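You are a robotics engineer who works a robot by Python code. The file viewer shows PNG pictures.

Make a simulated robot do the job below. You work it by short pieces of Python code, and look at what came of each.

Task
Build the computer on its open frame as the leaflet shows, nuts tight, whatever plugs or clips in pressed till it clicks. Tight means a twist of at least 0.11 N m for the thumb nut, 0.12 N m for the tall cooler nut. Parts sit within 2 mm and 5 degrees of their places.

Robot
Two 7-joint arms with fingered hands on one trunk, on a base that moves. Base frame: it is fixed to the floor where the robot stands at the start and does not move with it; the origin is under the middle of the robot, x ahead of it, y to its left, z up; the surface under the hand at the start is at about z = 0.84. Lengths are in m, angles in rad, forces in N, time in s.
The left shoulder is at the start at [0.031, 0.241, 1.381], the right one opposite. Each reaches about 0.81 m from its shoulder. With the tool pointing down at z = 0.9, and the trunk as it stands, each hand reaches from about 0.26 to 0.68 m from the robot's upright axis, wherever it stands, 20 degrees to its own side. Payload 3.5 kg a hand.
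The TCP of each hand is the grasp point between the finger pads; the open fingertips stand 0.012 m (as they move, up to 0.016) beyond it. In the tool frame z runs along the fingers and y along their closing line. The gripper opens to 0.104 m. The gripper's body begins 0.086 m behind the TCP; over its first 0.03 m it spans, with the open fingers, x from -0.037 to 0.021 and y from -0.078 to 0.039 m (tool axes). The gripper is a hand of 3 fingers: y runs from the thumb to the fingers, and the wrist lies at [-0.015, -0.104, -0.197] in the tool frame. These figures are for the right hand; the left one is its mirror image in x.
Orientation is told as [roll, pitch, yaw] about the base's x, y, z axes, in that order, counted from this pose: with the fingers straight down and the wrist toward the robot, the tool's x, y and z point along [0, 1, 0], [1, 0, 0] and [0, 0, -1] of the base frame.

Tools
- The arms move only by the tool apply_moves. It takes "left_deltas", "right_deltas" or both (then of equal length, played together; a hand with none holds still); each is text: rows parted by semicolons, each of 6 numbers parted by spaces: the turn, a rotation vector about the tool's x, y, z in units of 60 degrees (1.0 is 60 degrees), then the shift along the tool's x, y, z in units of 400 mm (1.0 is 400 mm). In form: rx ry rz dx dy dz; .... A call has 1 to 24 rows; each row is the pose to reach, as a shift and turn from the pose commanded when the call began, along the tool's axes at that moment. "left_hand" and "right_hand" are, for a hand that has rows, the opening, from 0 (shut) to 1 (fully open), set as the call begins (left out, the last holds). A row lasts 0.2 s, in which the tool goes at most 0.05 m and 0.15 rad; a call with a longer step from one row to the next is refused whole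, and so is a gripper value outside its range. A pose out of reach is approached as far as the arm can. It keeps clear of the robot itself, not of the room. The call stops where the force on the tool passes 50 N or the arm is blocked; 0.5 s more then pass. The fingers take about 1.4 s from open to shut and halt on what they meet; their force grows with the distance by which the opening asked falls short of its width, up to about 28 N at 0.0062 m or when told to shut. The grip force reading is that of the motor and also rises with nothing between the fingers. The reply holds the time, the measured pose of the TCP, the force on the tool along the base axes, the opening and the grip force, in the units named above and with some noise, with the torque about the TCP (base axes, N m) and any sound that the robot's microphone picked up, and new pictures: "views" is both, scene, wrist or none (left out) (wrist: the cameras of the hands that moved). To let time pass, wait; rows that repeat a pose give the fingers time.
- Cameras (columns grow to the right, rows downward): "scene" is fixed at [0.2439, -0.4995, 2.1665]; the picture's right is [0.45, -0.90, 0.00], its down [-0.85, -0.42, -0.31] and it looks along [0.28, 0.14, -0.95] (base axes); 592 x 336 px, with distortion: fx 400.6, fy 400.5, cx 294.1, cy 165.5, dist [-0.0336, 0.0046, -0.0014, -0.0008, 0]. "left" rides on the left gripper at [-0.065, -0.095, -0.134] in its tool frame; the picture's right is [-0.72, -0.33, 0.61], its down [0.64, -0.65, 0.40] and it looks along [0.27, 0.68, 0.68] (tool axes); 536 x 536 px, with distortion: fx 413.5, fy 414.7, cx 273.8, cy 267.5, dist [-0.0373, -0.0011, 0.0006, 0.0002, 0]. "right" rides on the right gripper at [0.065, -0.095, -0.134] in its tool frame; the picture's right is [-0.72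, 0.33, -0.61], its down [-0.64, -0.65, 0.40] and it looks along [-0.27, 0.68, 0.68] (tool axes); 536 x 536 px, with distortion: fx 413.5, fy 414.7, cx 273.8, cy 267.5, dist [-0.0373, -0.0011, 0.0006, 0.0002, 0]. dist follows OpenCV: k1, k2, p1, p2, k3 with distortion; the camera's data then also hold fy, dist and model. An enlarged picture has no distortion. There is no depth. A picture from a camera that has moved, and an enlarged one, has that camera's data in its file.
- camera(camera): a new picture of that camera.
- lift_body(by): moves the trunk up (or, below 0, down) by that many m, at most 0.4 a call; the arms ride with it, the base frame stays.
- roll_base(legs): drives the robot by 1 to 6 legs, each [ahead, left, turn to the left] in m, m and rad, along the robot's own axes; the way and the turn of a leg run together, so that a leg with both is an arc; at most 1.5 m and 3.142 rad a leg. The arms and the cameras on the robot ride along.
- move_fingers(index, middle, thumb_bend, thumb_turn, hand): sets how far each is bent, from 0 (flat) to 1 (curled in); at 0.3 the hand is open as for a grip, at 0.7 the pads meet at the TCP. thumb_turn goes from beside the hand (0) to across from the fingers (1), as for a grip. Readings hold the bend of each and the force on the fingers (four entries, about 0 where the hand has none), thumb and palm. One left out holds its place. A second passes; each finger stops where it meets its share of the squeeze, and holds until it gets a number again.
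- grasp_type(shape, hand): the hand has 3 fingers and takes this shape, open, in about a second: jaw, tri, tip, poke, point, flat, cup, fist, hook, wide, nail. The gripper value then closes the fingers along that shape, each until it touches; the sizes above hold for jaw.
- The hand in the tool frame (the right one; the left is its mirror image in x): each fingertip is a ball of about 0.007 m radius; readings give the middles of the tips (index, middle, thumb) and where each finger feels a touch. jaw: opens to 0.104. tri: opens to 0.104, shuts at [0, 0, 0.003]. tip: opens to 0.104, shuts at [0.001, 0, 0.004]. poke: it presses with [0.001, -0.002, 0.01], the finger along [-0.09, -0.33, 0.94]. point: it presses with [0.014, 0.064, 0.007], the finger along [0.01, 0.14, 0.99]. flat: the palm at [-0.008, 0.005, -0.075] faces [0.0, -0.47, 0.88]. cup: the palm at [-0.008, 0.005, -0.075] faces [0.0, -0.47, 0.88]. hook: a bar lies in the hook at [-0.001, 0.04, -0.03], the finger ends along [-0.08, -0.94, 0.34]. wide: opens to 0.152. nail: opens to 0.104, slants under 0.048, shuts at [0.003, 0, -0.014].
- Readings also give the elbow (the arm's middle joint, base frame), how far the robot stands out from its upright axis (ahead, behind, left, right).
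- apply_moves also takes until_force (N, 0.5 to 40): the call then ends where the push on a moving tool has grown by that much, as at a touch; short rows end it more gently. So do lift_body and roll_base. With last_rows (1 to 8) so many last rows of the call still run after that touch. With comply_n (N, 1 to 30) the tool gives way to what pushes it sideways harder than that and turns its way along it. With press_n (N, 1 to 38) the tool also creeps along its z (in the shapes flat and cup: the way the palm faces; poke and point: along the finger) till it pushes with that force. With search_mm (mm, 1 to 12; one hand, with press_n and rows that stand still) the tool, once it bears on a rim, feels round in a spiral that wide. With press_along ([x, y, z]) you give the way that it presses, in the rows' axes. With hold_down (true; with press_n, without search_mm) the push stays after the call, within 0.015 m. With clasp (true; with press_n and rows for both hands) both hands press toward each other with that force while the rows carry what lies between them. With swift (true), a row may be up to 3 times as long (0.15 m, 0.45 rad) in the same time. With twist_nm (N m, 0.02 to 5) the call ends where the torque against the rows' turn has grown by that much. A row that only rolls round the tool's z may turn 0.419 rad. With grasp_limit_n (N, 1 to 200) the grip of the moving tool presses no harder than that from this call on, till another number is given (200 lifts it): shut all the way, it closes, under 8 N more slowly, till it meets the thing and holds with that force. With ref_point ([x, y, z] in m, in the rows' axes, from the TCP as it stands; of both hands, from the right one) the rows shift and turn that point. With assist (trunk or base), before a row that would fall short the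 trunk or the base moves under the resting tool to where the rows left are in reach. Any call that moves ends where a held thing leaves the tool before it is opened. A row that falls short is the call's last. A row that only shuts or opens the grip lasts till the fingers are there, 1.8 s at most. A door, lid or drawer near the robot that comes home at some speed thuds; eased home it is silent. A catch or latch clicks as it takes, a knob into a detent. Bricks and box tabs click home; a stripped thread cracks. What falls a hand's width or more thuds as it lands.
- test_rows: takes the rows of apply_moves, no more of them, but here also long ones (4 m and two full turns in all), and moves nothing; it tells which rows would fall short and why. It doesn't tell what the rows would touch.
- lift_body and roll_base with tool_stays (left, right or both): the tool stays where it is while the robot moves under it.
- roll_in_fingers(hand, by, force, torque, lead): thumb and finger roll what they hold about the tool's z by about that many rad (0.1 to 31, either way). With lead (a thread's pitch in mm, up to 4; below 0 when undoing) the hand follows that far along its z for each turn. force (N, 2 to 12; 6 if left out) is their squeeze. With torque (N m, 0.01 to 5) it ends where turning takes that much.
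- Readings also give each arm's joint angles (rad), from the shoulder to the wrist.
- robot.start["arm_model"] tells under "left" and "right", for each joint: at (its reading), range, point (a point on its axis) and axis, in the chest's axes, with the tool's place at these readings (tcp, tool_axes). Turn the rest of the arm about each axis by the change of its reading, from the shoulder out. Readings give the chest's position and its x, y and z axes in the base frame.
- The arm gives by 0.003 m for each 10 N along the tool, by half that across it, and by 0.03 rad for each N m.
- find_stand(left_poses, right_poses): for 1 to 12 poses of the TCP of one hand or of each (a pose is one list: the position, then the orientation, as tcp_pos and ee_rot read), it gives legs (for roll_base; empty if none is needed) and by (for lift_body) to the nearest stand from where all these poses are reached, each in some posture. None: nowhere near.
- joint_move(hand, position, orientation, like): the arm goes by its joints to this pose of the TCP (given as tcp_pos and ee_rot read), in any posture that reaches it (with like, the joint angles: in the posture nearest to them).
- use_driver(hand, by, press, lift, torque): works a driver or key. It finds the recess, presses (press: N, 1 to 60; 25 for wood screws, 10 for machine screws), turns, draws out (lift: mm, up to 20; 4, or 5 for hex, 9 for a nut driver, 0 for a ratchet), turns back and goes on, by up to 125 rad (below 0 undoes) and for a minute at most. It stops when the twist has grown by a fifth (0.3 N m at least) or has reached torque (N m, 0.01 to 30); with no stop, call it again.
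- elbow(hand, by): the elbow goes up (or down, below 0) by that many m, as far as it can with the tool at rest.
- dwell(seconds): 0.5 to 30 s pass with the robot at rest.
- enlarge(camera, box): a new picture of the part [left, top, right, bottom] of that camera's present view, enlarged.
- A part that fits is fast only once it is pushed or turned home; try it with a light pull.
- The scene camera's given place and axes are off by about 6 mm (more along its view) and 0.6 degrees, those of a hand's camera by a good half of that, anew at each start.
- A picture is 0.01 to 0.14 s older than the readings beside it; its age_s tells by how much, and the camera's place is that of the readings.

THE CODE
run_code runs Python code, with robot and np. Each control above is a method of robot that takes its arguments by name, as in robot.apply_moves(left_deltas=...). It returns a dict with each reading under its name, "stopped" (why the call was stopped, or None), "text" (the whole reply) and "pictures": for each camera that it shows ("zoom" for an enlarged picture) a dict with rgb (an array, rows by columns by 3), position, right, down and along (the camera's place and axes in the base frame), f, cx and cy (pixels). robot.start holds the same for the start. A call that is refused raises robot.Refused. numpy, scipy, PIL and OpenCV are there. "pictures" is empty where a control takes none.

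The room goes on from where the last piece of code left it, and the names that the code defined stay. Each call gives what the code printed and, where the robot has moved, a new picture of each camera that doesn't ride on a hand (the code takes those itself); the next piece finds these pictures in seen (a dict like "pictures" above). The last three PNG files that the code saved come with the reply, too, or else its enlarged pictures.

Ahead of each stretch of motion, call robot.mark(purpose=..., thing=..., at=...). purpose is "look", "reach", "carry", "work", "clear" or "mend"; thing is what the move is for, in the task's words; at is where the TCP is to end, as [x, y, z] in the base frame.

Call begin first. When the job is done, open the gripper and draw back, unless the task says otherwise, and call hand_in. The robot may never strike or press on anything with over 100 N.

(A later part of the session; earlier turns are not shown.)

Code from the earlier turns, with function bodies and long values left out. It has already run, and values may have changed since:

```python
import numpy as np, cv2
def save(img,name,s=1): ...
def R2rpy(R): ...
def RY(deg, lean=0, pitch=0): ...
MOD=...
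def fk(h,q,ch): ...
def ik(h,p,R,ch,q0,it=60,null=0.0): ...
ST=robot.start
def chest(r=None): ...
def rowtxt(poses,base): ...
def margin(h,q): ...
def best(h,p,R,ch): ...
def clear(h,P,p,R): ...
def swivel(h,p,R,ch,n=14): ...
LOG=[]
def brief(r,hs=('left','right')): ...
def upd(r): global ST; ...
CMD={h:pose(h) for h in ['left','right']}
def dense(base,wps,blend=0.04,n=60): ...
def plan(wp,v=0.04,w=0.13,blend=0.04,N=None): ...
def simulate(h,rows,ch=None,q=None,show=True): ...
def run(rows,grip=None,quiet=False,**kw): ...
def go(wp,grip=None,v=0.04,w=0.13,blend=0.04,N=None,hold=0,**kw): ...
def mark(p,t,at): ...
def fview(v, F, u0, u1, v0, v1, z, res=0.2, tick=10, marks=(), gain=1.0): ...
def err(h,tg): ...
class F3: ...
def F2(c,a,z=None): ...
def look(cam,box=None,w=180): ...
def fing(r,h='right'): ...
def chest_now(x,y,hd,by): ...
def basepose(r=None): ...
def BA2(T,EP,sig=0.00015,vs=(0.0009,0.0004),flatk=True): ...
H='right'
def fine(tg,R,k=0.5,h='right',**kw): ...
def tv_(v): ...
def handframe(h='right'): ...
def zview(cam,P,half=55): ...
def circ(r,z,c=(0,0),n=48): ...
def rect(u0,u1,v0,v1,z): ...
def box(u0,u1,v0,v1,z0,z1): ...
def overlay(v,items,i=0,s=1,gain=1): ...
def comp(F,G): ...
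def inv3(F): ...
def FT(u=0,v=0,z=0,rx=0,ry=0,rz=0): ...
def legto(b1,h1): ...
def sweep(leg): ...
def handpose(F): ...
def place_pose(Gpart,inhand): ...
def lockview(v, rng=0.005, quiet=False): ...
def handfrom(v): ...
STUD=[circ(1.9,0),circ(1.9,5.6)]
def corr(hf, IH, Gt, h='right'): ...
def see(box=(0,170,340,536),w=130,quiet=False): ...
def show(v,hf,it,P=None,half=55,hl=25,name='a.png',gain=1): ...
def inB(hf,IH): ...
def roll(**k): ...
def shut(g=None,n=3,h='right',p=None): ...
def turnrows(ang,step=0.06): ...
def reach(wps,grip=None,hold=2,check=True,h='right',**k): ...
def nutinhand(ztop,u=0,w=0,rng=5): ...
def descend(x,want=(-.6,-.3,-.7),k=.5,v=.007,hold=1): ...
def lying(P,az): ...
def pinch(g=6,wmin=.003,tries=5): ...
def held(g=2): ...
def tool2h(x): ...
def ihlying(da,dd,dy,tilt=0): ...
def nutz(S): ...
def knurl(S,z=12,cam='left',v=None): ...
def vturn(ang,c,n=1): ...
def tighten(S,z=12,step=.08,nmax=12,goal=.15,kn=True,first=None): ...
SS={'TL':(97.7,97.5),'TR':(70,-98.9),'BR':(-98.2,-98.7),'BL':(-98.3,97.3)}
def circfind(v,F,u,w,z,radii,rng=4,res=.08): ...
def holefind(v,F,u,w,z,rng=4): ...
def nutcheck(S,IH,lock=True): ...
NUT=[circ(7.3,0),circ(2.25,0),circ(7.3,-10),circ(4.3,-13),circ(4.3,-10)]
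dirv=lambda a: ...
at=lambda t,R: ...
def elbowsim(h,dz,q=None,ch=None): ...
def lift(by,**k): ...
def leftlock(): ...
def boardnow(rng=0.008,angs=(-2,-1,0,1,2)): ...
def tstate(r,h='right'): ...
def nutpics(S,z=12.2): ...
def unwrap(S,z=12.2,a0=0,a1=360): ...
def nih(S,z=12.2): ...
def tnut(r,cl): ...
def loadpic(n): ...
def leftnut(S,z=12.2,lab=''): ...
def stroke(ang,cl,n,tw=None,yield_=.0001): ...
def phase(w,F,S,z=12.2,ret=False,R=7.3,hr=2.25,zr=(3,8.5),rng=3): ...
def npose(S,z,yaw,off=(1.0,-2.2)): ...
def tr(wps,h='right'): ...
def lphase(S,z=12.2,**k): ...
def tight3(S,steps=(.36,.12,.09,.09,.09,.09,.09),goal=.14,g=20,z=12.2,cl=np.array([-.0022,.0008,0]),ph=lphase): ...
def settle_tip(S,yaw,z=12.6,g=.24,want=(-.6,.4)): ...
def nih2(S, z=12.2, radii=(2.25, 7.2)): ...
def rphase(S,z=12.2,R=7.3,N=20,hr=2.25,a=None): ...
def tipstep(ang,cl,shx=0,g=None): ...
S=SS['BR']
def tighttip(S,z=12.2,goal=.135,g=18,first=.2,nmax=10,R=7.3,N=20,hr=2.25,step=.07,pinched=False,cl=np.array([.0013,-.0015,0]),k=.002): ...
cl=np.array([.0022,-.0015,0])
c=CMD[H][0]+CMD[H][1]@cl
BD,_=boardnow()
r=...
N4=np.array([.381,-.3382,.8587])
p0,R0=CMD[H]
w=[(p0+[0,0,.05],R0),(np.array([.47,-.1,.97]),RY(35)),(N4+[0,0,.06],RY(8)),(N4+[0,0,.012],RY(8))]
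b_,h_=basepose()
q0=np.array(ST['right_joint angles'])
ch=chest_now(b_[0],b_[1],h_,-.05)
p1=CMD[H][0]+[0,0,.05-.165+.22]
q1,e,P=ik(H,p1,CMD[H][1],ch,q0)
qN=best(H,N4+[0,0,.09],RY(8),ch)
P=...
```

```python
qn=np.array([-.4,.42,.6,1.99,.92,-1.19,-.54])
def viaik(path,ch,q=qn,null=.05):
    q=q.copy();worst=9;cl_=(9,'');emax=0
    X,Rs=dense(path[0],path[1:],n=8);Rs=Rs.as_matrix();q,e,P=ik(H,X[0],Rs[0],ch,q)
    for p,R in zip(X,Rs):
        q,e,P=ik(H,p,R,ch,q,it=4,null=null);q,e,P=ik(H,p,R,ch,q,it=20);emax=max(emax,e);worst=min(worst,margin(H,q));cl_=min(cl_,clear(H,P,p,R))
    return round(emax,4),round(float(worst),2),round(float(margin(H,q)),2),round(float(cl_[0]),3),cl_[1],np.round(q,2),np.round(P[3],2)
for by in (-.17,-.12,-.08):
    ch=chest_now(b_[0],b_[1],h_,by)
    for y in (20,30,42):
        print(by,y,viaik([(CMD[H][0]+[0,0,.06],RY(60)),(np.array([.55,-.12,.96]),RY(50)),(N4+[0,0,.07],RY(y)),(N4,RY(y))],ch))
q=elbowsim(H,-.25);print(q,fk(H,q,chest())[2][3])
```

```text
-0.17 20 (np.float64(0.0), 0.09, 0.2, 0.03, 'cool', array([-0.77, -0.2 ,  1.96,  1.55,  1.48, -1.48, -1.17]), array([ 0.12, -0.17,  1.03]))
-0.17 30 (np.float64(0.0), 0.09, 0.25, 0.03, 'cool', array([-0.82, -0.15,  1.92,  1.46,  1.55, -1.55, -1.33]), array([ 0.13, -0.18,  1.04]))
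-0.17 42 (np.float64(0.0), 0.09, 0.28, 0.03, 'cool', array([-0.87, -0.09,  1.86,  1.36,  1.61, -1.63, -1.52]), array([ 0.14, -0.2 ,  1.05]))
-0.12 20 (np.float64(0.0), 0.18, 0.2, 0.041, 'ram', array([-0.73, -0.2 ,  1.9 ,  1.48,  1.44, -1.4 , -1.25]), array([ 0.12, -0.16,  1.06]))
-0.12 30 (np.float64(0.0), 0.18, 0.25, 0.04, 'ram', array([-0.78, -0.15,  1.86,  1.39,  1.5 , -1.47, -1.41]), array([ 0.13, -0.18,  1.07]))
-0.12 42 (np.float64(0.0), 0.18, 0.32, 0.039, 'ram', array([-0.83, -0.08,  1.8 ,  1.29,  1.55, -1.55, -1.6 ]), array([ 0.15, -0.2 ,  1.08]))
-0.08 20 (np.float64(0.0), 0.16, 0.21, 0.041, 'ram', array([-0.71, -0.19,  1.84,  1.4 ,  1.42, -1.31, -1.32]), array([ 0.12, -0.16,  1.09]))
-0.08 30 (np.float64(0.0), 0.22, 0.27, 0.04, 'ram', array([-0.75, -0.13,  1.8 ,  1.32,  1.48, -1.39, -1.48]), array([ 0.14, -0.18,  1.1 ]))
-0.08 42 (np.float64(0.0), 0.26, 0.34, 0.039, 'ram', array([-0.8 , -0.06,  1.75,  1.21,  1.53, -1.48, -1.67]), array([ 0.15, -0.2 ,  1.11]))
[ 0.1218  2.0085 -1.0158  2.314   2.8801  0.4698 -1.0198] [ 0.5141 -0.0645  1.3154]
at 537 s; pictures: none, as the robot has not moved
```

```python
ch=chest_now(b_[0],b_[1],h_,-.08);p1=CMD[H][0]+[0,0,.09];q1,e,P=ik(H,p1,CMD[H][1],ch,q0)
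def jsim(q1,p,R,ch,seed,show=True):
    q2,e,P=ik(H,p,R,ch,seed,it=30,null=.05);q2,e,P=ik(H,p,R,ch,q2);x0=fk(H,q1,ch)[0];o=[]
    for s in np.linspace(0,1,21):
        x,Rr,P,_=fk(H,q1+(q2-q1)*s,ch);d=(p-x0)/np.linalg.norm(p-x0);o.append((np.linalg.norm(np.cross(x-x0,d)),x[2],np.degrees(np.arccos(-Rr[2,2])),clear(H,P,x,Rr)[0]))
    o=np.array(o);print(np.round(q2,2),'e %.4f off %.3f zmin %.3f tilt %.0f clear %.3f'%(e,o[:,0].max(),o[:,1].min(),o[:,2].max(),o[:,3].min()),np.round(P[3],2));return q2
for p,y,seed in [(N4+[0,0,.10],42,[-.8,-.06,1.75,1.21,1.53,-1.48,-1.67]),(N4+[0,0,.10],42,[-.9,.5,1.,1.4,1.8,-1.2,-1.4]),(N4+[0,0,.10],42,[-.9,1,.6,1.4,2.2,-1.,-1.4]),(np.array([.52,-.2,.98]),55,[-.9,.6,.8,1.6,1.5,-1.2,-1.]),(np.array([.55,-.08,.98]),65,[-.8,.8,.6,1.8,1.4,-1.,-.8]),(np.array([.55,.05,.98]),75,[-.7,1,.4,1.9,1.3,-.7,-.5])]:
    jsim(q1,p,RY(y),ch,np.array(seed))
```

```text
[-0.91 -0.11  1.86  1.46  1.61 -1.63 -1.45] e 0.0000 off 0.149 zmin 0.949 tilt 36 clear 0.017 [ 0.13 -0.21  1.14]
[-1.   -0.13  1.74  1.46  1.71 -1.53 -1.45] e 0.0000 off 0.130 zmin 0.939 tilt 35 clear 0.018 [ 0.12 -0.22  1.16]
[-1.   -0.13  1.74  1.46  1.71 -1.52 -1.46] e 0.0000 off 0.129 zmin 0.938 tilt 35 clear 0.018 [ 0.12 -0.22  1.16]
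[-0.92  0.13  1.58  1.78  1.59 -1.46 -1.08] e 0.0000 off 0.136 zmin 0.960 tilt 35 clear -0.007 [ 0.2  -0.23  1.14]
[-0.86  0.27  1.38  1.99  1.5  -1.38 -0.87] e 0.0000 off 0.157 zmin 0.960 tilt 35 clear -0.023 [ 0.25 -0.23  1.13]
[-0.82  0.5   1.09  2.14  1.37 -1.25 -0.61] e 0.0000 off 0.178 zmin 0.960 tilt 33 clear -0.028 [ 0.32 -0.22  1.13]
at 537 s; pictures: none, as the robot has not moved
```

```python
for dp in ([0,0,.04],[.02,-.05,.04],[.04,-.08,.04]):
    pa=CMD[H][0]+dp;tr([(CMD[H][0]+[0,0,.03],CMD[H][1]),(pa,CMD[H][1])]);qa=simulate(H,plan({H:[(CMD[H][0]+[0,0,.03],CMD[H][1]),(pa,CMD[H][1])]})[H])
    q1,e,P=ik(H,pa+[0,0,.09],CMD[H][1],ch,qa)
    qq=jsim(q1,N4+[0,0,.10],RY(42),ch,np.array([-.9,.5,1.,1.4,1.8,-1.2,-1.4]))
```

```text
every row is in reach
right rows 3 err 0.0000 margin 0.13 clear 0.108 tab row 0 elbow [ 0.4946 -0.0194  1.3781] q [-0.06  2.26 -0.91  2.38  2.6   0.46 -0.57]
[-1.   -0.13  1.74  1.46  1.71 -1.53 -1.45] e 0.0000 off 0.142 zmin 0.939 tilt 35 clear 0.005 [ 0.12 -0.22  1.16]
every row is in reach
right rows 4 err 0.0001 margin 0.16 clear 0.112 tab row 0 elbow [ 0.4787 -0.0715  1.3744] q [ 0.22  2.23 -1.22  2.32  2.3   0.34 -0.45]
[-1.   -0.13  1.74  1.46  1.71 -1.53 -1.45] e 0.0000 off 0.180 zmin 0.920 tilt 31 clear 0.010 [ 0.12 -0.22  1.16]
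every row is in reach
right rows 4 err 0.0001 margin 0.16 clear 0.118 tab row 0 elbow [ 0.4626 -0.1147  1.3609] q [ 0.48  2.22 -1.42  2.23  2.06  0.19 -0.32]
[-1.   -0.13  1.74  1.46  1.71 -1.53 -1.45] e 0.0000 off 0.206 zmin 0.904 tilt 28 clear 0.023 [ 0.12 -0.22  1.16]
at 537 s; pictures: scene
```

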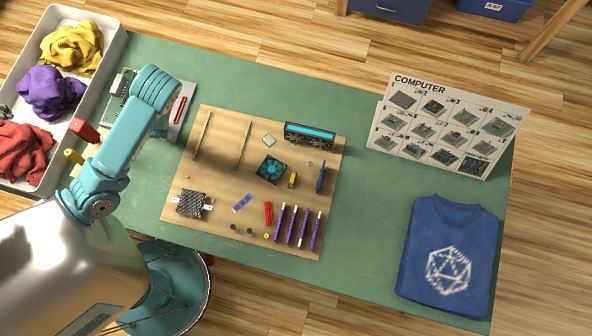

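```python
mark('clear','thumb nut',CMD[H][0]+[0,0,.09])
r=lift(.09);print(r['right_joint angles'])
for w in ([(np.array([.60,0,.97]),RY(62)),(np.array([.53,-.24,.96]),RY(52)),(N4+[0,0,.06],RY(42)),(N4+[0,0,.015],RY(42))],[(np.array([.60,0,.97]),RY(62))],[(np.array([.60,0,.97]),RY(62)),(np.array([.53,-.24,.96]),RY(52))]):
    rows=plan({H:w})[H];print(robot.test_rows(right_deltas=rowtxt(rows[:24],CMD[H]))['text'][:700]);simulate(H,rows)
```

```text
t 539.1 stopped None {}
  left [0.2826 0.4418 1.2385] [ -0.3 -14.2 -26.4] F [-0.2, -0.2, -0.7] T [-0.04, -0.02, -0.01] w 0.097 g 0.0 el [-0.0554, 0.4765, 1.2254]
  right [0.5372 0.1707 0.9648] [-0.1 -0.1 59.7] F [-0.1, 0.1, 0.5] T [0.0, 0.0, -0.01] w 0.0246 g 0.0 el [0.5164, 0.0114, 1.4369]
[-0.473, 2.211, -0.67, 2.269, 2.562, 0.59, -0.452]
every row is in reach
right fingertips at the last pose, as now bent (base frame): [[0.397, -0.326, 0.871], [0.386, -0.348, 0.923], [0.368, -0.354, 0.872]]
right rows 18 err 0.0001 margin 0.00 clear 0.054 ram row 17 elbow [ 0.4173 -0.1732  1.1542] q [-0.43  0.99 -2.45  1.25  2.25  1.92  0.35]
every row is in reach
right fingertips at the last pose, as now bent (base frame): [[0.609, 0.017, 0.967], [0.606, -0.008, 1.019], [0.591, -0.019, 0.968]]
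right rows 6 err 0.0001 margin 0.26 clear 0.143 red row 0 elbow [ 0.4936 -0.0789  1.4372] q [-0.    2.12 -1.46  1.96  1.47  0.62  0.27]
every row is in reach
right fingertips at the last pose, as now bent (base frame): [[0.543, -0.225, 0.958], [0.536, -0.249, 1.01], [0.519, -0.257, 0.959]]
right rows 13 err 0.0001 margin 0.20 clear 0.141 red row 0 elbow [ 0.5071 -0.1189  1.3366] q [ 0.02  1.74 -2.36  1.57  1.58  1.46  0.29]
at 539 s; pictures: scene
```

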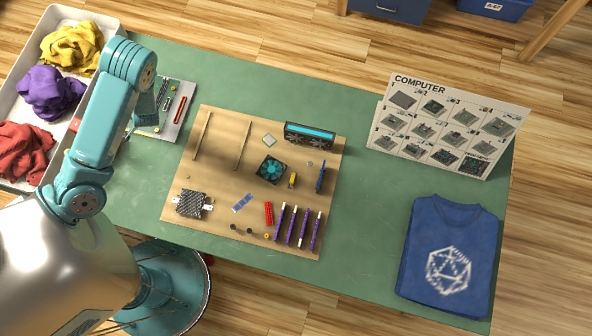

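```python
ch=chest();q1=np.array(ST['right_joint angles'])
def jpath(q1,q2,ch):
    for s in np.linspace(0,1,11):
        x,Rr,P,_=fk(H,q1+(q2-q1)*s,ch);print('  ',np.round(x,3),np.round(Rr[:,2],2),np.round(P[3],2),'%.3f %s'%clear(H,P,x,Rr))
for seed in ([-.9,.5,1.,1.4,1.8,-1.2,-1.4],[-1.05,.1,1.3,1.46,2.0,-1.3,-1.45]):
    q2,e,P=ik(H,N4+[0,0,.10],RY(42),ch,np.array(seed));print(np.round(q2,2),e,margin(H,q2));jpath(q1,q2,ch)
```

```text
[-1.15 -0.14  1.54  1.46  1.88 -1.37 -1.49] 2.5074360616941826e-06 0.00018299455362580375
   [0.538 0.172 0.966] [ 0.  0. -1.] [0.51 0.01 1.44] 0.120 red
   [0.484 0.222 0.94 ] [-0.17  0.09 -0.98] [ 0.53 -0.02  1.38] 0.070 red
   [0.457 0.261 0.938] [-0.27  0.18 -0.94] [ 0.53 -0.06  1.32] 0.039 red
   [0.46  0.282 0.947] [-0.31  0.29 -0.91] [ 0.52 -0.09  1.27] 0.038 red
   [0.49  0.277 0.954] [-0.28  0.38 -0.88] [ 0.49 -0.13  1.23] 0.068 red
   [0.534 0.237 0.953] [-0.21  0.43 -0.88] [ 0.44 -0.17  1.19] 0.124 red
   [0.574 0.159 0.943] [-0.11  0.44 -0.89] [ 0.39 -0.21  1.17] 0.143 tab
   [0.592 0.046 0.929] [-0.02  0.38 -0.92] [ 0.32 -0.23  1.16] 0.130 cool
   [ 0.57  -0.089  0.92 ] [ 0.04  0.27 -0.96] [ 0.25 -0.24  1.16] 0.130 tab
   [ 0.498 -0.225  0.927] [ 0.05  0.14 -0.99] [ 0.18 -0.25  1.18] 0.120 talln
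   [ 0.381 -0.338  0.959] [-0. -0. -1.] [ 0.11 -0.23  1.2 ] 0.139 ram
[-1.15 -0.14  1.54  1.46  1.87 -1.37 -1.49] 3.983354291593682e-05 0.0016895128008136417
   [0.538 0.172 0.966] [ 0.  0. -1.] [0.51 0.01 1.44] 0.120 red
   [0.484 0.222 0.94 ] [-0.17  0.09 -0.98] [ 0.53 -0.02  1.38] 0.070 red
   [0.457 0.262 0.938] [-0.27  0.18 -0.94] [ 0.53 -0.06  1.32] 0.039 red
   [0.46  0.283 0.947] [-0.31  0.29 -0.91] [ 0.52 -0.09  1.27] 0.038 red
   [0.49  0.277 0.955] [-0.28  0.38 -0.88] [ 0.49 -0.13  1.23] 0.068 red
   [0.534 0.237 0.954] [-0.21  0.43 -0.88] [ 0.44 -0.17  1.19] 0.124 red
   [0.575 0.159 0.944] [-0.11  0.44 -0.89] [ 0.39 -0.21  1.17] 0.143 tab
   [0.592 0.046 0.929] [-0.02  0.38 -0.92] [ 0.32 -0.23  1.16] 0.131 cool
   [ 0.57  -0.089  0.92 ] [ 0.04  0.27 -0.96] [ 0.25 -0.24  1.16] 0.130 tab
   [ 0.499 -0.225  0.927] [ 0.05  0.14 -0.99] [ 0.18 -0.24  1.17] 0.120 talln
   [ 0.381 -0.338  0.959] [-0. -0. -1.] [ 0.11 -0.23  1.2 ] 0.139 ram
at 539 s; pictures: none, as the robot has not moved
```

```python
mark('reach','thumb nut',N4)
r=reach([(np.array([.575,.06,1.0]),RY(60))],hold=0);q1=np.array(r['right_joint angles']);print(q1);ch=chest()
for zz in (.1,.14):
  for seed in ([-.8,-.06,1.75,1.21,1.53,-1.48,-1.67],[-.9,.5,1.,1.4,1.8,-1.2,-1.4]):
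    q2=jsim(q1,N4+[0,0,zz],RY(42),ch,np.array(seed))
jpath(q1,q2,ch)
```

```text
right rows 5 err 0.0001 margin 0.24 clear 0.138 red row 0 elbow [ 0.4754 -0.0784  1.4674] q [ 0.08  2.23 -1.33  2.18  1.78  0.43  0.04]
t 540.6 stopped None {}
  right [0.5757 0.0592 1.0001] [-0.1  0.2 60.2] F [0.1, -0.2, 0.2] T [0.0, 0.03, -0.02] w 0.0246 g 0.0 el [0.4791, -0.0724, 1.4718]
  err right [ 1.1 -0.5  0.4 -2.8  2.7  2.8]
[ 0.024  2.238 -1.299  2.173  1.77   0.454  0.066]
[-0.91 -0.11  1.86  1.47  1.6  -1.62 -1.45] e 0.0000 off 0.188 zmin 0.918 tilt 19 clear 0.051 [ 0.13 -0.21  1.14]
[-1.   -0.13  1.74  1.47  1.7  -1.53 -1.45] e 0.0000 off 0.201 zmin 0.900 tilt 20 clear 0.047 [ 0.12 -0.22  1.16]
[-0.96 -0.11  1.91  1.53  1.65 -1.68 -1.37] e 0.0000 off 0.193 zmin 0.934 tilt 20 clear 0.043 [ 0.13 -0.22  1.15]
[-1.02 -0.13  1.84  1.53  1.71 -1.61 -1.37] e 0.0000 off 0.201 zmin 0.926 tilt 21 clear 0.041 [ 0.12 -0.22  1.17]
   [0.577 0.06  1.   ] [-0. -0. -1.] [ 0.48 -0.07  1.47] 0.220 tab
   [0.531 0.14  0.949] [-0.1   0.01 -1.  ] [ 0.51 -0.07  1.4 ] 0.154 red
   [0.49  0.211 0.928] [-0.16  0.06 -0.99] [ 0.53 -0.07  1.34] 0.083 red
   [0.472 0.265 0.93 ] [-0.19  0.14 -0.97] [ 0.52 -0.09  1.27] 0.044 red
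   [0.485 0.29  0.942] [-0.2   0.23 -0.95] [ 0.5  -0.11  1.22] 0.048 red
   [0.525 0.273 0.951] [-0.17  0.3  -0.94] [ 0.46 -0.14  1.17] 0.091 red
   [0.572 0.206 0.948] [-0.12  0.33 -0.94] [ 0.41 -0.17  1.14] 0.154 tab
   [0.599 0.09  0.936] [-0.06  0.31 -0.95] [ 0.35 -0.2   1.12] 0.144 tab
   [ 0.582 -0.058  0.93 ] [-0.02  0.24 -0.97] [ 0.27 -0.22  1.12] 0.141 tab
   [ 0.508 -0.213  0.946] [ 0.    0.14 -0.99] [ 0.19 -0.23  1.14] 0.144 talln
   [ 0.381 -0.338  0.999] [ 0. -0. -1.] [ 0.12 -0.22  1.17] 0.179 ram
at 541 s; pictures: scene
```

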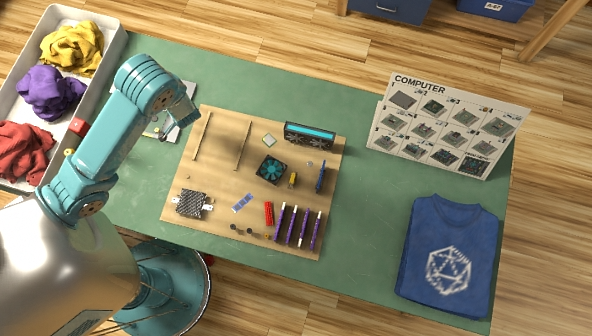

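```python
def selfmotion(q,ch,sg,n=60,st=.12,every=5):
    p,R,P,A=fk(H,q,ch);last=None
    for i in range(n):
        x,Rr,P,A=fk(H,q,ch);J=np.vstack([np.cross(A,x-P).T,A.T]);nn=np.linalg.svd(J)[2][-1]
        if last is None: g=np.r_[np.cross(A[:3],P[3]-P[:3])[:,2],0,0,0,0];nn*=np.sign(nn@g)*sg
        else: nn*=np.sign(nn@last)
        last=nn;q,e,P=ik(H,p,R,ch,q+st*nn)
        if i%every==0: print('  ',np.round(q,2),np.round(P[3],2),round(margin(H,q),2))
        if margin(H,q)<.01: print('   limit',np.round(q,2),np.round(P[3],2));break
    return q
selfmotion(q1,ch,-1);selfmotion(q1,ch,1)
```

```text
[ 0.12  2.22 -1.34  2.17  1.77  0.39  0.04] [ 0.47 -0.09  1.46] 0.34
   [ 0.52  2.19 -1.51  2.17  1.9   0.14 -0.21] [ 0.45 -0.15  1.44] 0.34
   [ 0.66  2.19 -1.58  2.17  2.28  0.07 -0.63] [ 0.45 -0.17  1.43] 0.34
   [ 0.71  2.19 -1.6   2.17  2.69  0.05 -1.06] [ 0.44 -0.17  1.42] 0.17
   limit [ 0.72  2.19 -1.61  2.17  2.86  0.04 -1.23] [ 0.44 -0.17  1.42]
   [-0.07  2.25 -1.26  2.17  1.77  0.52  0.09] [ 0.48 -0.06  1.47] 0.31
   [-0.51  2.37 -1.13  2.17  1.83  0.85  0.22] [0.5  0.03 1.46] 0.19
   [-0.92  2.53 -1.09  2.17  1.93  1.21  0.35] [0.5  0.12 1.42] 0.03
   limit [-0.99  2.57 -1.09  2.17  1.96  1.28  0.38] [0.5  0.14 1.41]
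at 541 s; pictures: none, as the robot has not moved
```

```python
def circle(p,R,ch,seed,st=.15,n=80):
    q0_,e,P=ik(H,p,R,ch,np.array(seed,float),it=80);out=[]
    if e>1e-3: return out
    for sg in (1,-1):
        q=q0_.copy();last=None
        for i in range(n):
            x,Rr,P,A=fk(H,q,ch);J=np.vstack([np.cross(A,x-P).T,A.T]);nn=np.linalg.svd(J)[2][-1];nn*=(sg*np.sign(nn[0]) if last is None else np.sign(nn@last));last=nn
            q,e,P=ik(H,p,R,ch,q+st*nn)
            if e>1e-3 or margin(H,q)<.03: break
            out.append((q.copy(),P[3].copy()))
    return out
def jdev(q1,q2,ch):
    X=np.array([fk(H,q1+(q2-q1)*s,ch)[0] for s in np.linspace(0,1,15)]);L=np.linalg.norm(np.diff(X,axis=0),axis=1).sum();return L,X[:,1].max(),X[:,2].min()
for p,y in [([.56,-.08,1.0],55),([.52,-.2,1.0],50),([.46,-.28,.99],45),(N4+[0,0,.1],42)]:
    C=circle(np.array(p),RY(y),ch,[-.8,.3,1.3,1.6,1.5,-1.3,-1.1]);C=sorted(C,key=lambda c:c[1][2])
    print(p)
    for q,E in C[::max(1,len(C)//7)]: print('  ',np.round(q,2),np.round(E,2),np.round(jdev(q1,q,ch),2))
```

```text
[0.56, -0.08, 1.0]
   [-0.26  0.25  1.67  2.05  1.05 -1.95 -0.86] [ 0.3  -0.11  1.03] [0.95 0.35 0.97]
   [-0.34  0.24  1.63  2.05  1.11 -1.87 -0.82] [ 0.29 -0.13  1.04] [0.93 0.35 0.96]
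   [-0.43  0.24  1.59  2.05  1.17 -1.78 -0.78] [ 0.27 -0.15  1.05] [0.9  0.34 0.96]
   [-0.53  0.24  1.55  2.05  1.23 -1.69 -0.74] [ 0.27 -0.16  1.07] [0.87 0.33 0.96]
   [-0.62  0.24  1.51  2.05  1.28 -1.6  -0.71] [ 0.26 -0.18  1.08] [0.85 0.33 0.95]
   [-0.71  0.25  1.47  2.05  1.33 -1.51 -0.69] [ 0.25 -0.2   1.1 ] [0.83 0.32 0.95]
   [-0.81  0.26  1.43  2.05  1.38 -1.41 -0.67] [ 0.25 -0.22  1.12] [0.81 0.31 0.94]
   [-0.99  0.29  1.36  2.05  1.48 -1.22 -0.64] [ 0.24 -0.25  1.16] [0.77 0.29 0.93]
   [-1.09  0.31  1.32  2.05  1.53 -1.12 -0.63] [ 0.25 -0.26  1.18] [0.75 0.28 0.93]
[0.52, -0.2, 1.0]
   [-0.51  0.2   1.91  1.84  1.24 -1.9  -1.03] [ 0.25 -0.17  1.06] [1.04 0.34 0.96]
   [-0.59  0.17  1.86  1.84  1.31 -1.81 -1.01] [ 0.24 -0.18  1.08] [1.01 0.34 0.96]
   [-0.67  0.15  1.8   1.84  1.37 -1.73 -0.99] [ 0.22 -0.19  1.09] [0.98 0.33 0.96]
   [-0.75  0.14  1.75  1.84  1.44 -1.64 -0.97] [ 0.21 -0.21  1.1 ] [0.95 0.32 0.95]
   [-0.84  0.12  1.69  1.84  1.5  -1.55 -0.96] [ 0.2  -0.22  1.12] [0.92 0.31 0.94]
   [-0.92  0.12  1.63  1.84  1.56 -1.46 -0.96] [ 0.2  -0.23  1.14] [0.9  0.3  0.94]
   [-1.09  0.12  1.51  1.84  1.68 -1.28 -0.97] [ 0.19 -0.25  1.18] [0.85 0.28 0.93]
[0.46, -0.28, 0.99]
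   [-0.56  0.14  2.14  1.67  1.23 -1.97 -1.24] [ 0.23 -0.17  1.07] [1.16 0.34 0.97]
   [-0.62  0.1   2.07  1.67  1.3  -1.89 -1.22] [ 0.21 -0.18  1.08] [1.13 0.34 0.96]
   [-0.69  0.07  2.    1.67  1.38 -1.82 -1.2 ] [ 0.2  -0.19  1.09] [1.09 0.33 0.96]
   [-0.76  0.04  1.93  1.67  1.45 -1.73 -1.18] [ 0.18 -0.2   1.11] [1.06 0.32 0.95]
   [-0.83  0.02  1.86  1.67  1.52 -1.65 -1.18] [ 0.17 -0.21  1.12] [1.03 0.32 0.95]
   [-0.91 -0.    1.79  1.67  1.58 -1.57 -1.17] [ 0.16 -0.22  1.14] [1.   0.31 0.94]
   [-0.98 -0.02  1.71  1.67  1.65 -1.49 -1.18] [ 0.15 -0.23  1.16] [0.97 0.3  0.93]
[ 0.381  -0.3382  0.9587]
   [-0.65  0.02  2.23  1.47  1.25 -1.94 -1.49] [ 0.18 -0.18  1.09] [1.24 0.33 0.96]
   [-0.7  -0.02  2.15  1.47  1.33 -1.87 -1.47] [ 0.17 -0.19  1.1 ] [1.2  0.33 0.95]
   [-0.76 -0.05  2.07  1.47  1.41 -1.8  -1.46] [ 0.16 -0.19  1.11] [1.16 0.32 0.94]
   [-0.82 -0.08  1.99  1.47  1.49 -1.73 -1.45] [ 0.14 -0.2   1.12] [1.12 0.31 0.94]
   [-0.88 -0.1   1.9   1.47  1.56 -1.66 -1.45] [ 0.13 -0.21  1.13] [1.09 0.3  0.92]
   [-0.94 -0.12  1.82  1.47  1.64 -1.59 -1.45] [ 0.13 -0.21  1.15] [1.05 0.29 0.91]
   [-1.01 -0.14  1.73  1.47  1.71 -1.52 -1.45] [ 0.12 -0.22  1.16] [1.01 0.28 0.9 ]
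at 541 s; pictures: none, as the robot has not moved
```

```python
print(np.round(MOD[H]['ax'],2),np.round(MOD[H]['at'],2))
for p,y in [(CMD[H][0],60),(np.array([.66,0,1.0]),70)]:
    C=circle(np.array(p),RY(y),ch,[1.2,2.19,-1.85,2.17,1.5,-.4,.2]);C=sorted(C,key=lambda c:-c[1][2]);print(p)
    for q,E in C[::max(1,len(C)//9)]: print('  ',np.round(q,2),np.round(E,2),np.round(jdev(q1,q,ch),2))
    C=circle(np.array(p),RY(y),ch,[-.8,.3,1.3,1.6,1.5,-1.3,-1.1]);C=sorted(C,key=lambda c:-c[1][2]);print(' usual')
    for q,E in C[::max(1,len(C)//5)]: print('  ',np.round(q,2),np.round(E,2),np.round(jdev(q1,q,ch),2))
```

```text
[[ 0.   -1.    0.  ]
 [-0.98  0.   -0.21]
 [ 0.18 -0.45 -0.88]
 [-0.01 -0.89  0.45]
 [ 0.6   0.36  0.72]
 [ 0.28 -0.93  0.23]
 [ 0.63  0.   -0.78]] [ 0.21  0.46 -0.09  2.31  0.37 -1.75  0.37]
[0.575 0.06  1.   ]
   [ 0.47  2.19 -1.5   2.18 -1.24 -0.18  2.94] [ 0.46 -0.14  1.44] [0.19 0.06 0.98]
   [ 0.65  2.19 -1.58  2.18 -0.88 -0.08  2.53] [ 0.45 -0.16  1.43] [0.15 0.06 0.99]
   [ 0.71  2.19 -1.61  2.18 -0.47 -0.06  2.1 ] [ 0.44 -0.17  1.42] [0.12 0.06 0.99]
   [ 0.75  2.19 -1.62  2.18 -0.05 -0.05  1.67] [ 0.44 -0.18  1.42] [0.09 0.06 1.  ]
   [ 0.78  2.19 -1.64  2.18  0.37 -0.06  1.24] [ 0.44 -0.18  1.42] [0.06 0.06 1.  ]
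   [ 0.84  2.19 -1.67  2.18  0.78 -0.07  0.81] [ 0.43 -0.19  1.41] [0.04 0.06 1.  ]
   [ 0.96  2.2  -1.72  2.18  1.17 -0.14  0.39] [ 0.43 -0.2   1.4 ] [0.02 0.06 1.  ]
   [ 1.44  2.28 -1.91  2.18  1.35 -0.46  0.05] [ 0.39 -0.24  1.33] [0.05 0.06 1.  ]
   [ 1.87  2.41 -2.03  2.18  1.31 -0.8  -0.09] [ 0.36 -0.25  1.24] [0.11 0.06 1.  ]
 usual
   [-1.1   0.67  1.1   2.18  1.28 -0.94 -0.15] [ 0.35 -0.25  1.2 ] [0.61 0.27 0.93]
   [-0.9   0.58  1.09  2.18  1.23 -1.13 -0.22] [ 0.33 -0.23  1.16] [0.64 0.28 0.94]
   [-0.61  0.46  1.12  2.18  1.13 -1.41 -0.34] [ 0.32 -0.18  1.09] [0.68 0.31 0.95]
   [-0.43  0.38  1.15  2.18  1.05 -1.59 -0.43] [ 0.32 -0.14  1.06] [0.72 0.33 0.95]
   [-0.25  0.3   1.21  2.18  0.95 -1.75 -0.54] [ 0.32 -0.1   1.03] [0.76 0.34 0.96]
   [-0.07  0.25  1.27  2.18  0.84 -1.9  -0.66] [ 0.32 -0.05  1.02] [0.82 0.35 0.96]
[0.66 0.   1.  ]
   [ 1.04  2.12 -1.76  1.68  2.78 -0.49 -1.4 ] [ 0.44 -0.2   1.37] [0.15 0.06 0.99]
   [ 1.18  2.14 -1.81  1.68  2.57 -0.52 -1.25] [ 0.43 -0.21  1.36] [0.15 0.06 1.  ]
   [ 1.33  2.16 -1.86  1.68  2.37 -0.58 -1.1 ] [ 0.43 -0.22  1.34] [0.15 0.06 1.  ]
   [ 1.51  2.19 -1.9   1.68  2.18 -0.67 -0.98] [ 0.42 -0.23  1.31] [0.16 0.06 1.  ]
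   [ 1.79  2.25 -1.95  1.68  1.93 -0.84 -0.85] [ 0.4  -0.23  1.27] [0.19 0.06 1.  ]
   [ 1.99  2.31 -1.96  1.68  1.77 -0.98 -0.8 ] [ 0.39 -0.23  1.23] [0.22 0.06 1.  ]
   [ 2.19  2.36 -1.96  1.68  1.63 -1.14 -0.77] [ 0.38 -0.22  1.19] [0.25 0.06 1.  ]
   [ 2.38  2.42 -1.95  1.68  1.49 -1.31 -0.78] [ 0.38 -0.2   1.15] [0.29 0.06 1.  ]
   [ 2.58  2.48 -1.91  1.68  1.35 -1.48 -0.8 ] [ 0.38 -0.18  1.12] [0.34 0.06 1.  ]
   [ 2.77  2.53 -1.87  1.68  1.21 -1.64 -0.85] [ 0.38 -0.14  1.09] [0.4  0.06 1.  ]
 usual
   [-1.11  0.82  1.18  1.68  1.73 -1.02 -0.79] [ 0.39 -0.23  1.22] [0.56 0.25 0.92]
   [-0.91  0.76  1.18  1.68  1.59 -1.18 -0.77] [ 0.38 -0.22  1.18] [0.59 0.27 0.93]
   [-0.61  0.68  1.22  1.68  1.39 -1.44 -0.79] [ 0.38 -0.18  1.13] [0.64 0.3  0.95]
   [-0.42  0.63  1.26  1.68  1.25 -1.6  -0.84] [ 0.38 -0.15  1.1 ] [0.68 0.31 0.96]
   [-0.24  0.58  1.31  1.68  1.1  -1.76 -0.9 ] [ 0.39 -0.11  1.08] [0.74 0.33 0.97]
   [-0.06  0.54  1.36  1.68  0.94 -1.9  -0.99] [ 0.4  -0.08  1.06] [0.8  0.34 0.97]
at 541 s; pictures: none, as the robot has not moved
```

```python
from scipy.optimize import minimize
qN,e,P=ik(H,N4+[0,0,.09],RY(42),ch,np.array([-.85,-.08,1.85,1.45,1.55,-1.65,-1.45]));print(qN,e)
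def jcost(qs):
    X=[];c=0
    for a,b in zip(qs[:-1],qs[1:]):
        for s in np.linspace(0,1,8)[1:]:
            x,Rr,P,_=fk(H,a+(b-a)*s,ch);X.append(x);c+=max(0,.955-x[2])*3+.02*(1+Rr[2,2])+max(0,1.06-P[3][2])
    X=np.vstack([fk(H,qs[0],ch)[0],X]);return np.linalg.norm(np.diff(X,axis=0),axis=1).sum()+c+sum(max(0,.15-margin(H,q))*3 for q in qs[1:-1])+.03*sum(np.abs(b-a).max() for a,b in zip(qs[:-1],qs[1:]))
res=[]
for t in (.4,.6):
    s=minimize(lambda q:jcost([q1,q,qN]),q1+(qN-q1)*t,method='Powell',options=dict(maxfev=2500));res.append((s.fun,s.x));print(round(s.fun,3),np.round(s.x,2))
qm=min(res,key=lambda a:a[0])[1];jpath(q1,qm,ch);print();jpath(qm,qN,ch)
```

```text
[-0.8727 -0.1035  1.886   1.4483  1.5557 -1.6391 -1.4663] 3.779433732323264e-06
0.827 [-0.9   1.98  0.23  1.53  1.74 -1.42  0.62]
0.813 [-1.    1.98  0.24  1.49  2.   -1.61 -2.  ]
   [0.577 0.06  1.   ] [-0. -0. -1.] [ 0.48 -0.07  1.47] 0.220 tab
   [0.589 0.048 0.979] [ 0.07 -0.21 -0.97] [ 0.49 -0.05  1.46] 0.201 tab
   [0.601 0.039 0.966] [ 0.16 -0.38 -0.91] [ 0.5  -0.04  1.45] 0.186 tab
   [0.612 0.032 0.958] [ 0.25 -0.5  -0.83] [ 0.51 -0.03  1.44] 0.173 tab
   [0.62  0.029 0.955] [ 0.33 -0.57 -0.75] [ 0.52 -0.01  1.43] 0.164 tab
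   [0.625 0.027 0.956] [ 0.39 -0.6  -0.69] [ 0.52 -0.    1.41] 0.159 tab
   [0.627 0.028 0.96 ] [ 0.44 -0.62 -0.65] [0.53 0.01 1.4 ] 0.158 tab
   [0.625 0.029 0.966] [ 0.45 -0.62 -0.64] [0.53 0.01 1.38] 0.160 tab
   [0.62  0.03  0.975] [ 0.44 -0.61 -0.66] [0.54 0.02 1.37] 0.166 tab
   [0.613 0.031 0.986] [ 0.38 -0.61 -0.69] [0.54 0.02 1.36] 0.176 tab
   [0.604 0.031 0.999] [ 0.29 -0.62 -0.73] [0.54 0.02 1.34] 0.186 red

   [0.604 0.031 0.999] [ 0.29 -0.62 -0.73] [0.54 0.02 1.34] 0.186 red
   [0.596 0.037 0.982] [ 0.2  -0.52 -0.83] [ 0.54 -0.03  1.32] 0.184 tab
   [0.595 0.037 0.974] [ 0.12 -0.4  -0.91] [ 0.53 -0.08  1.29] 0.185 tab
   [0.601 0.027 0.972] [ 0.08 -0.29 -0.95] [ 0.5  -0.13  1.26] 0.189 tab
   [0.609 0.003 0.973] [ 0.05 -0.18 -0.98] [ 0.47 -0.17  1.23] 0.194 tab
   [ 0.613 -0.036  0.974] [ 0.05 -0.1  -0.99] [ 0.42 -0.2   1.21] 0.196 tab
   [ 0.607 -0.09   0.973] [ 0.05 -0.04 -1.  ] [ 0.37 -0.22  1.18] 0.180 gpuL
   [ 0.584 -0.154  0.969] [ 0.06 -0.   -1.  ] [ 0.32 -0.24  1.16] 0.153 gpuL
   [ 0.539 -0.221  0.961] [ 0.06  0.01 -1.  ] [ 0.26 -0.24  1.14] 0.152 plug
   [ 0.472 -0.286  0.953] [ 0.04  0.01 -1.  ] [ 0.2  -0.23  1.13] 0.134 ram
   [ 0.381 -0.338  0.949] [-0. -0. -1.] [ 0.13 -0.2   1.13] 0.129 ram
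at 541 s; pictures: none, as the robot has not moved
```

```python
def jmove(q,h='right',p=None,R=None):
    x,Rr,P,_=fk(h,q,chest());x=x if p is None else p;Rr=Rr if R is None else R
    r=upd(robot.joint_move(hand=h,position=[float(a) for a in x],orientation=[float(a) for a in R2rpy(Rr)],like=[float(a) for a in q]));CMD[h]=(np.array(x),Rr);brief(r,[h]);print(r[h+'_joint angles']);return r
r=jmove(qm)
if np.abs(np.array(r['right_joint angles'])-qm).max()<.4:
    r=jmove(qN,p=N4+[0,0,.09],R=RY(42));err(H,CMD[H])
a=zview(H,N4,70);save(a.ps[0],'a.png')
```

```text
t 543.6 stopped None {}
  right [0.6042 0.0312 0.999 ] [  42.2    6.9 -162. ] F [-0.7, -0.1, 0.1] T [-0.02, 0.0, 0.02] w 0.0246 g 0.0 el [0.5412, 0.0229, 1.342]
[-1.035, 1.979, 0.269, 1.482, 1.993, -1.609, -1.998]
t 547.9 stopped None {}
  right [ 0.3798 -0.3372  0.948 ] [ 0.2 -0.2 41.8] F [0.0, 0.1, -0.6] T [0.01, -0.02, 0.0] w 0.0246 g 0.0 el [0.1669, -0.1892, 1.0957]
[-0.703, -0.026, 2.122, 1.447, 1.34, -1.838, -1.489]
  err right [-1.   1.  -0.5  3.8  0.6 -4.4]
at 548 s; pictures: scene, a.png
```

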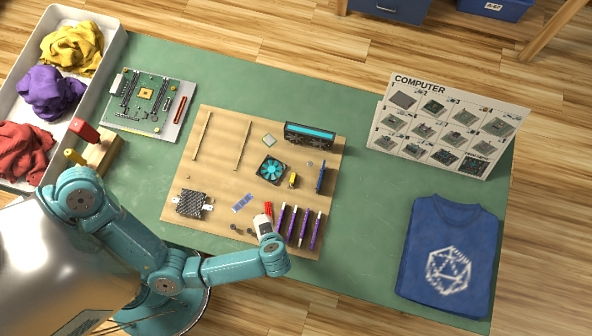

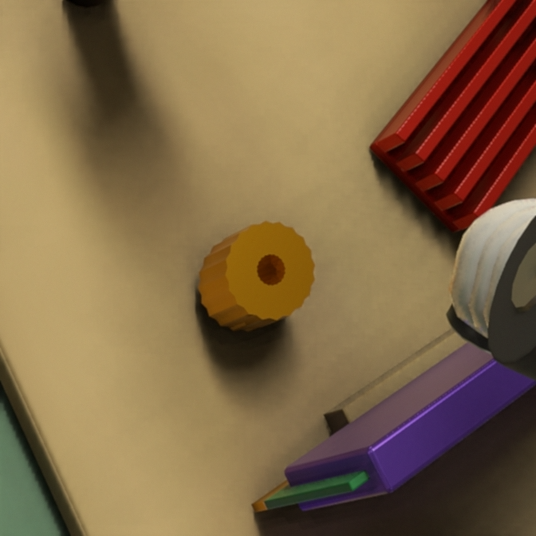

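```python
vG3=look(H,(0,0,536,536),130);W0=F3([0,0,0],np.eye(3))
u,w,s=holefind(vG3,W0,381,-338.2,858.7,rng=5);print(u,w,s);N4=np.array([u,w,858.7])/1e3
save(fview(vG3,W0,330,500,-400,-210,858.7,res=.25,tick=10,marks=[(u,w,7.3)],gain=1.3),'a.png');save(vG3.ps[0],'b.png')
```

```text
380.68 -338.68 0.9339591066001273
at 548 s; pictures: a.png, b.png
```

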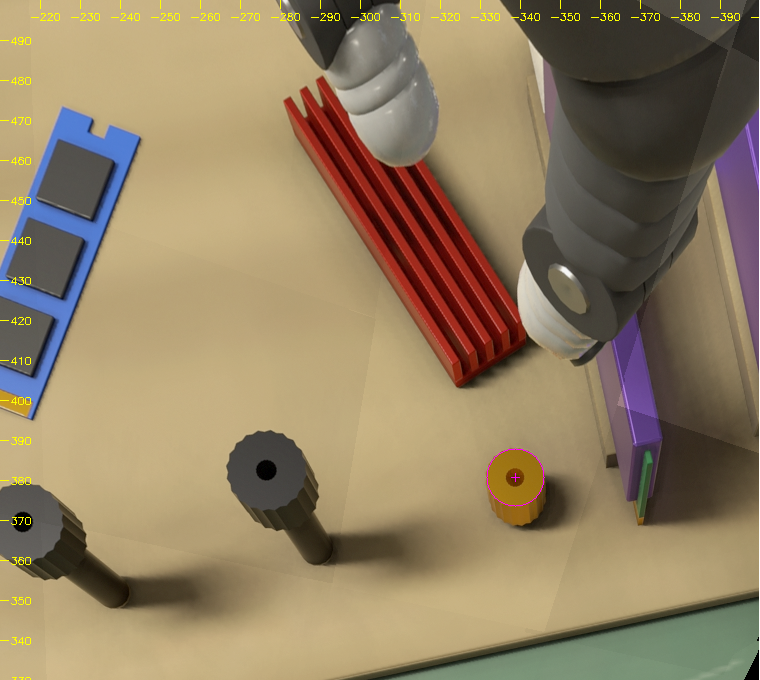

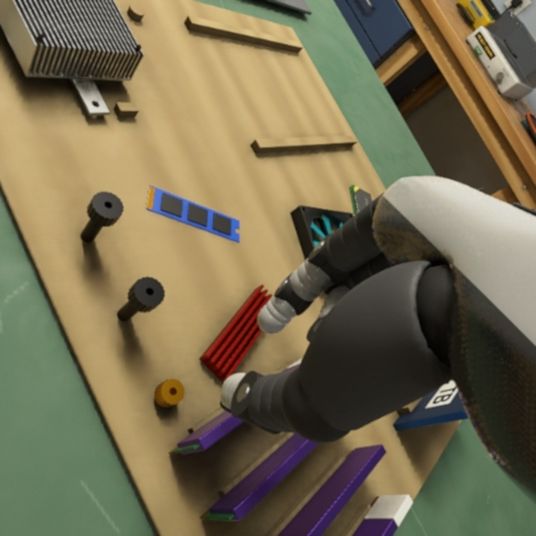

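```python
Gn=F2(N4,42);tg=place_pose(Gn,FT(-.8,.5,-13));mark('reach','thumb nut',N4)
r=reach([tg],grip=.23,hold=1,v=.025)
hf,x,a=nutinhand(N4[2],-.8,.5);save(overlay(tv_(a),[(FT(*x),NUT)]),'a.png')
```

```text
right rows 5 err 0.0000 margin 0.19 clear 0.052 ram row 4 elbow [ 0.1776 -0.1756  1.0814] q [-0.64 -0.01  2.05  1.25  1.25 -1.7  -1.68]
t 549.7 stopped None {}
  right [ 0.3802 -0.3384  0.871 ] [ 0.2 -0.1 41.9] F [-0.6, 0.0, 0.0] T [0.02, 0.0, -0.01] w 0.0242 g 0.1 el [0.1768, -0.1739, 1.0849]
  err right [-1.6  0.6 -0.6  3.8  2.5 -2.6]
  nut in hand -0.48 -0.86 z -12.44 score 0.83
at 550 s; pictures: scene, a.png
```

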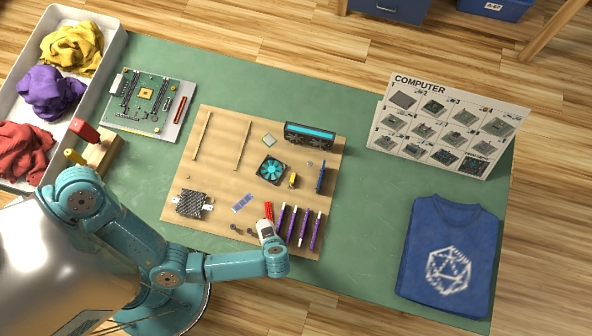

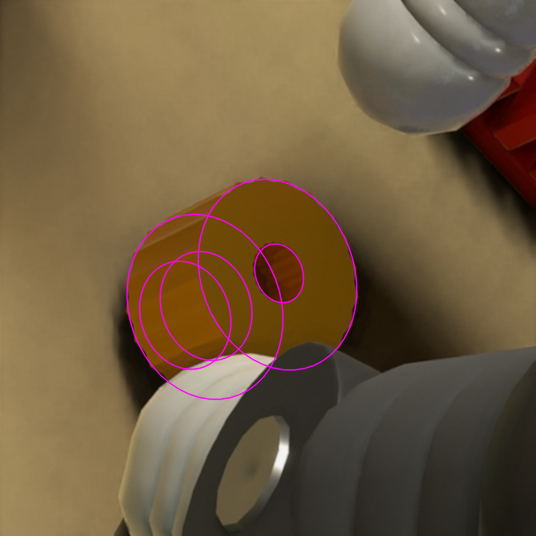

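```python
r=descend(x,want=(-.8,.4,-1.0),k=.5,v=.005);fing(r)
hf,x,a=nutinhand(N4[2],-.8,.5);save(overlay(tv_(a),[(FT(*x),NUT)]),'a.png')
if abs(x[1]-.4)<.45 and abs(x[0]+.8)<1.5 and x[2]>-2.2:
    r,ok=pinch(10);tstate(r);hf,x,a=nutinhand(N4[2],-.8,.5,rng=3);save(overlay(tv_(a),[(FT(*x),NUT)]),'a.png')
```

```text
t 550.8 stopped None {}
  right [ 0.3825 -0.337   0.861 ] [ 0.2 -0.1 41.9] F [-0.1, 0.5, -0.4] T [-0.01, 0.0, 0.03] w 0.0242 g 0.1 el [0.1822, -0.1735, 1.0788]
    [0.6, 0.93, 0.61, 1.0] [[0.0011, 0.0183, 0.0035], [-0.008, -0.0047, -0.0481], [0.0001, -0.0202, 0.0029]] [0.1, 0.0, 0.0, 0.1, 0.0, 0.0] None
  nut in hand -0.88 -0.46 z -2.01 score 0.90
at 551 s; pictures: scene, a.png
```

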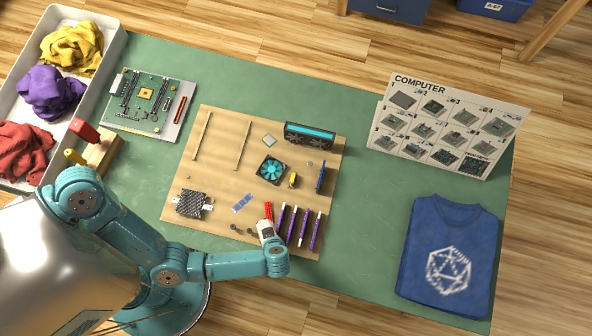

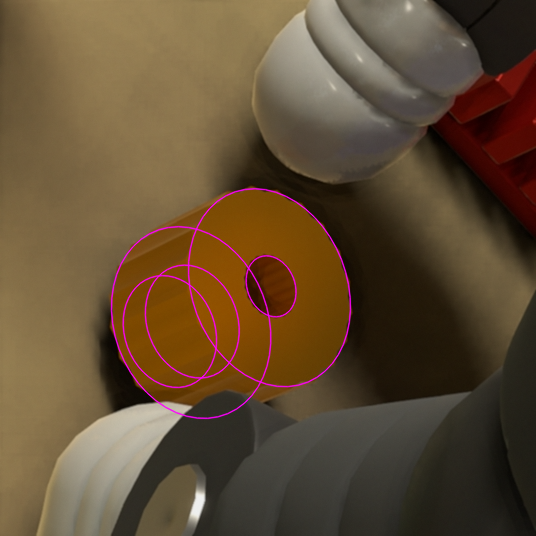

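```python
p0,R0=CMD[H];r=run({H:[(p0+R0@[-.0009,0,.0012],R0)]*2},quiet=True);tstate(r)
hf,x,a=nutinhand(N4[2],-.8,.5);save(overlay(tv_(a),[(FT(*x),NUT)]),'a.png')
if abs(x[1]-.4)<.55 and abs(x[0]+.8)<1.6 and x[2]>-2:
    r,ok=pinch(10);tstate(r);hf,x,a=nutinhand(N4[2],-.8,.5,rng=3);save(overlay(tv_(a),[(FT(*x),NUT)]),'a.png')
```

```text
t 551.3 None yaw 41.8 T [-0.03, -0.01, 0.02] F [-0.1, 0.0, -0.8] w 0.0242 [0.1, 0.0, 0.1, 0.0, 0.0, 0.0] [] {}
  nut in hand -0.16 0.82 z -0.62 score 0.90
t 552.8 stopped None {}
  right [ 0.3825 -0.3391  0.8583] [ 0.2 -0.1 41.8] F [-0.8, -0.1, -0.6] T [-0.01, -0.01, -0.01] w 0.0093 g 10.0 el [0.1861, -0.1726, 1.0825]
    [0.65, 0.97, 0.67, 1.0] [[0.0012, 0.0127, 0.0043], [-0.0079, -0.0031, -0.0526], [0.0, -0.0106, 0.0034]] [9.3, 0.0, 0.0, 0.1, 9.3, 0.1] [[0.001, 0.0082, 0.004], None, [-0.0006, -0.006, 0.0028]]
  t 552.8 None yaw 41.8 T [-0.01, -0.01, -0.01] F [-0.8, -0.1, -0.6] w 0.0093 [9.3, 0.0, 0.0, 0.1, 9.3, 0.1] [[1.0, 8.2, 4.0], None, [-0.6, -6.0, 2.8]] {}
  nut in hand 1.68 1.14 z -0.53 score 0.76
at 553 s; pictures: scene, a.png
```

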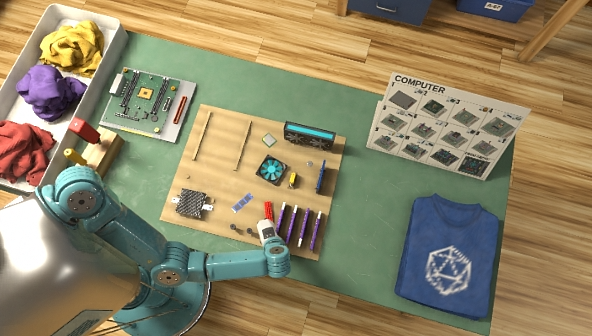

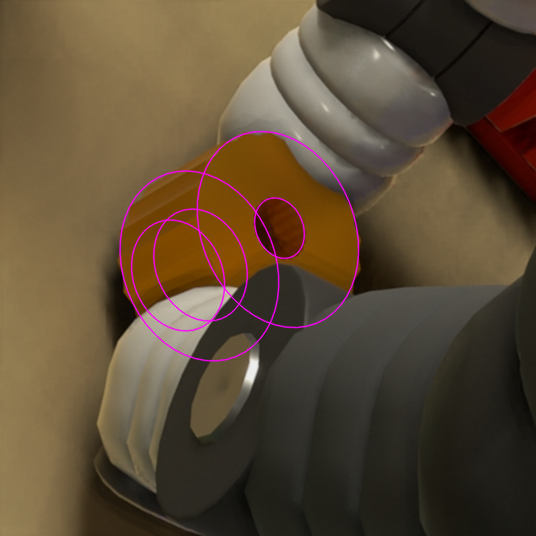

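```python
S=SS['BL'];IH=FT(*x);YB=146;p0,R0=CMD[H]
tg=place_pose(comp(BD,FT(*S,33,rz=YB-BD.a)),IH);mark('carry','thumb nut',place_pose(comp(BD,FT(*S,15.4,rz=YB-BD.a)),IH)[0])
r=go({H:[(p0+[0,0,.035],R0)]},v=.015);tstate(r);hf,x2,a=nutinhand(handframe().t[2]+x[2]/1e3,x[0],x[1],rng=3)
w=[(p0+[.02,.01,.085],RY(46)),(np.array([.55,-.13,.945]),RY(68)),(np.array([.585,.17,.945]),RY(110)),(tg[0]+[.02,-.025,.04],RY(YB-3)),tg];tr(w);rows=plan({H:w},.04,.12)[H];simulate(H,rows);print(len(rows))
if held(5) and abs(x2[1]-.7)<.9:
    r=reach(w,hold=1,v=.04,w=.12);tstate(r);leftlock()
    v,hf=see();print(inB(hf,IH));a,b=show(v,hf,[(comp(hf,IH),NUT),(comp(BD,FT(*S,0)),STUD)],half=55,hl=22)
```

```text
t 554.0 stopped None {}
  right [ 0.3816 -0.3388  0.8934] [ 0.2 -0.1 41.8] F [-1.0, -0.4, -0.4] T [0.03, -0.02, 0.03] w 0.0092 g 9.5 el [0.173, -0.1767, 1.0851]
  t 554.0 None yaw 41.8 T [0.03, -0.02, 0.03] F [-1.0, -0.4, -0.4] w 0.0092 [9.1, 0.1, 0.0, 0.1, 9.2, 0.0] [[0.9, 7.7, 4.1], None, [-0.1, -6.0, 2.8]] {}
  nut in hand 1.60 1.22 z -0.53 score 0.75
every row is in reach
right rows 23 err 0.0000 margin 0.13 clear 0.034 bask row 22 elbow [0.4133 0.103  1.0697] q [ 0.51  0.41  0.12  1.24  0.97 -1.76 -1.52]
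23
right rows 23 err 0.0000 margin 0.13 clear 0.034 bask row 22 elbow [0.4133 0.103  1.0697] q [ 0.51  0.41  0.12  1.24  0.97 -1.76 -1.52]
t 559.0 stopped None {}
  right [0.4961 0.3627 0.8963] [ -0.2   0.1 146.2] F [0.5, -0.8, 0.7] T [0.04, -0.01, 0.02] w 0.0092 g 9.8 el [0.4298, 0.0907, 1.0787]
  err right [-1.8  0.1 -0.5 -0.4 -2.   3.3]
  t 559.0 None yaw 146.2 T [0.04, -0.01, 0.02] F [0.5, -0.8, 0.7] w 0.0092 [9.1, 0.0, 0.0, 0.0, 9.1, 0.0] [[1.5, 8.3, 4.5], None, [-0.5, -5.6, 3.5]] {}
 lock left n 7 / 7 med 0.027 board off [1.3 0.8 0.9] -0.01
 lock right n 1 / 1 med 0.002 board off [ 0.3 -0.4 -0.2] 0.0
F3 t=[-100.67   97.64   32.56] rpy=[  0.08   0.16 134.24]
at 559 s; pictures: scene, a.png
```

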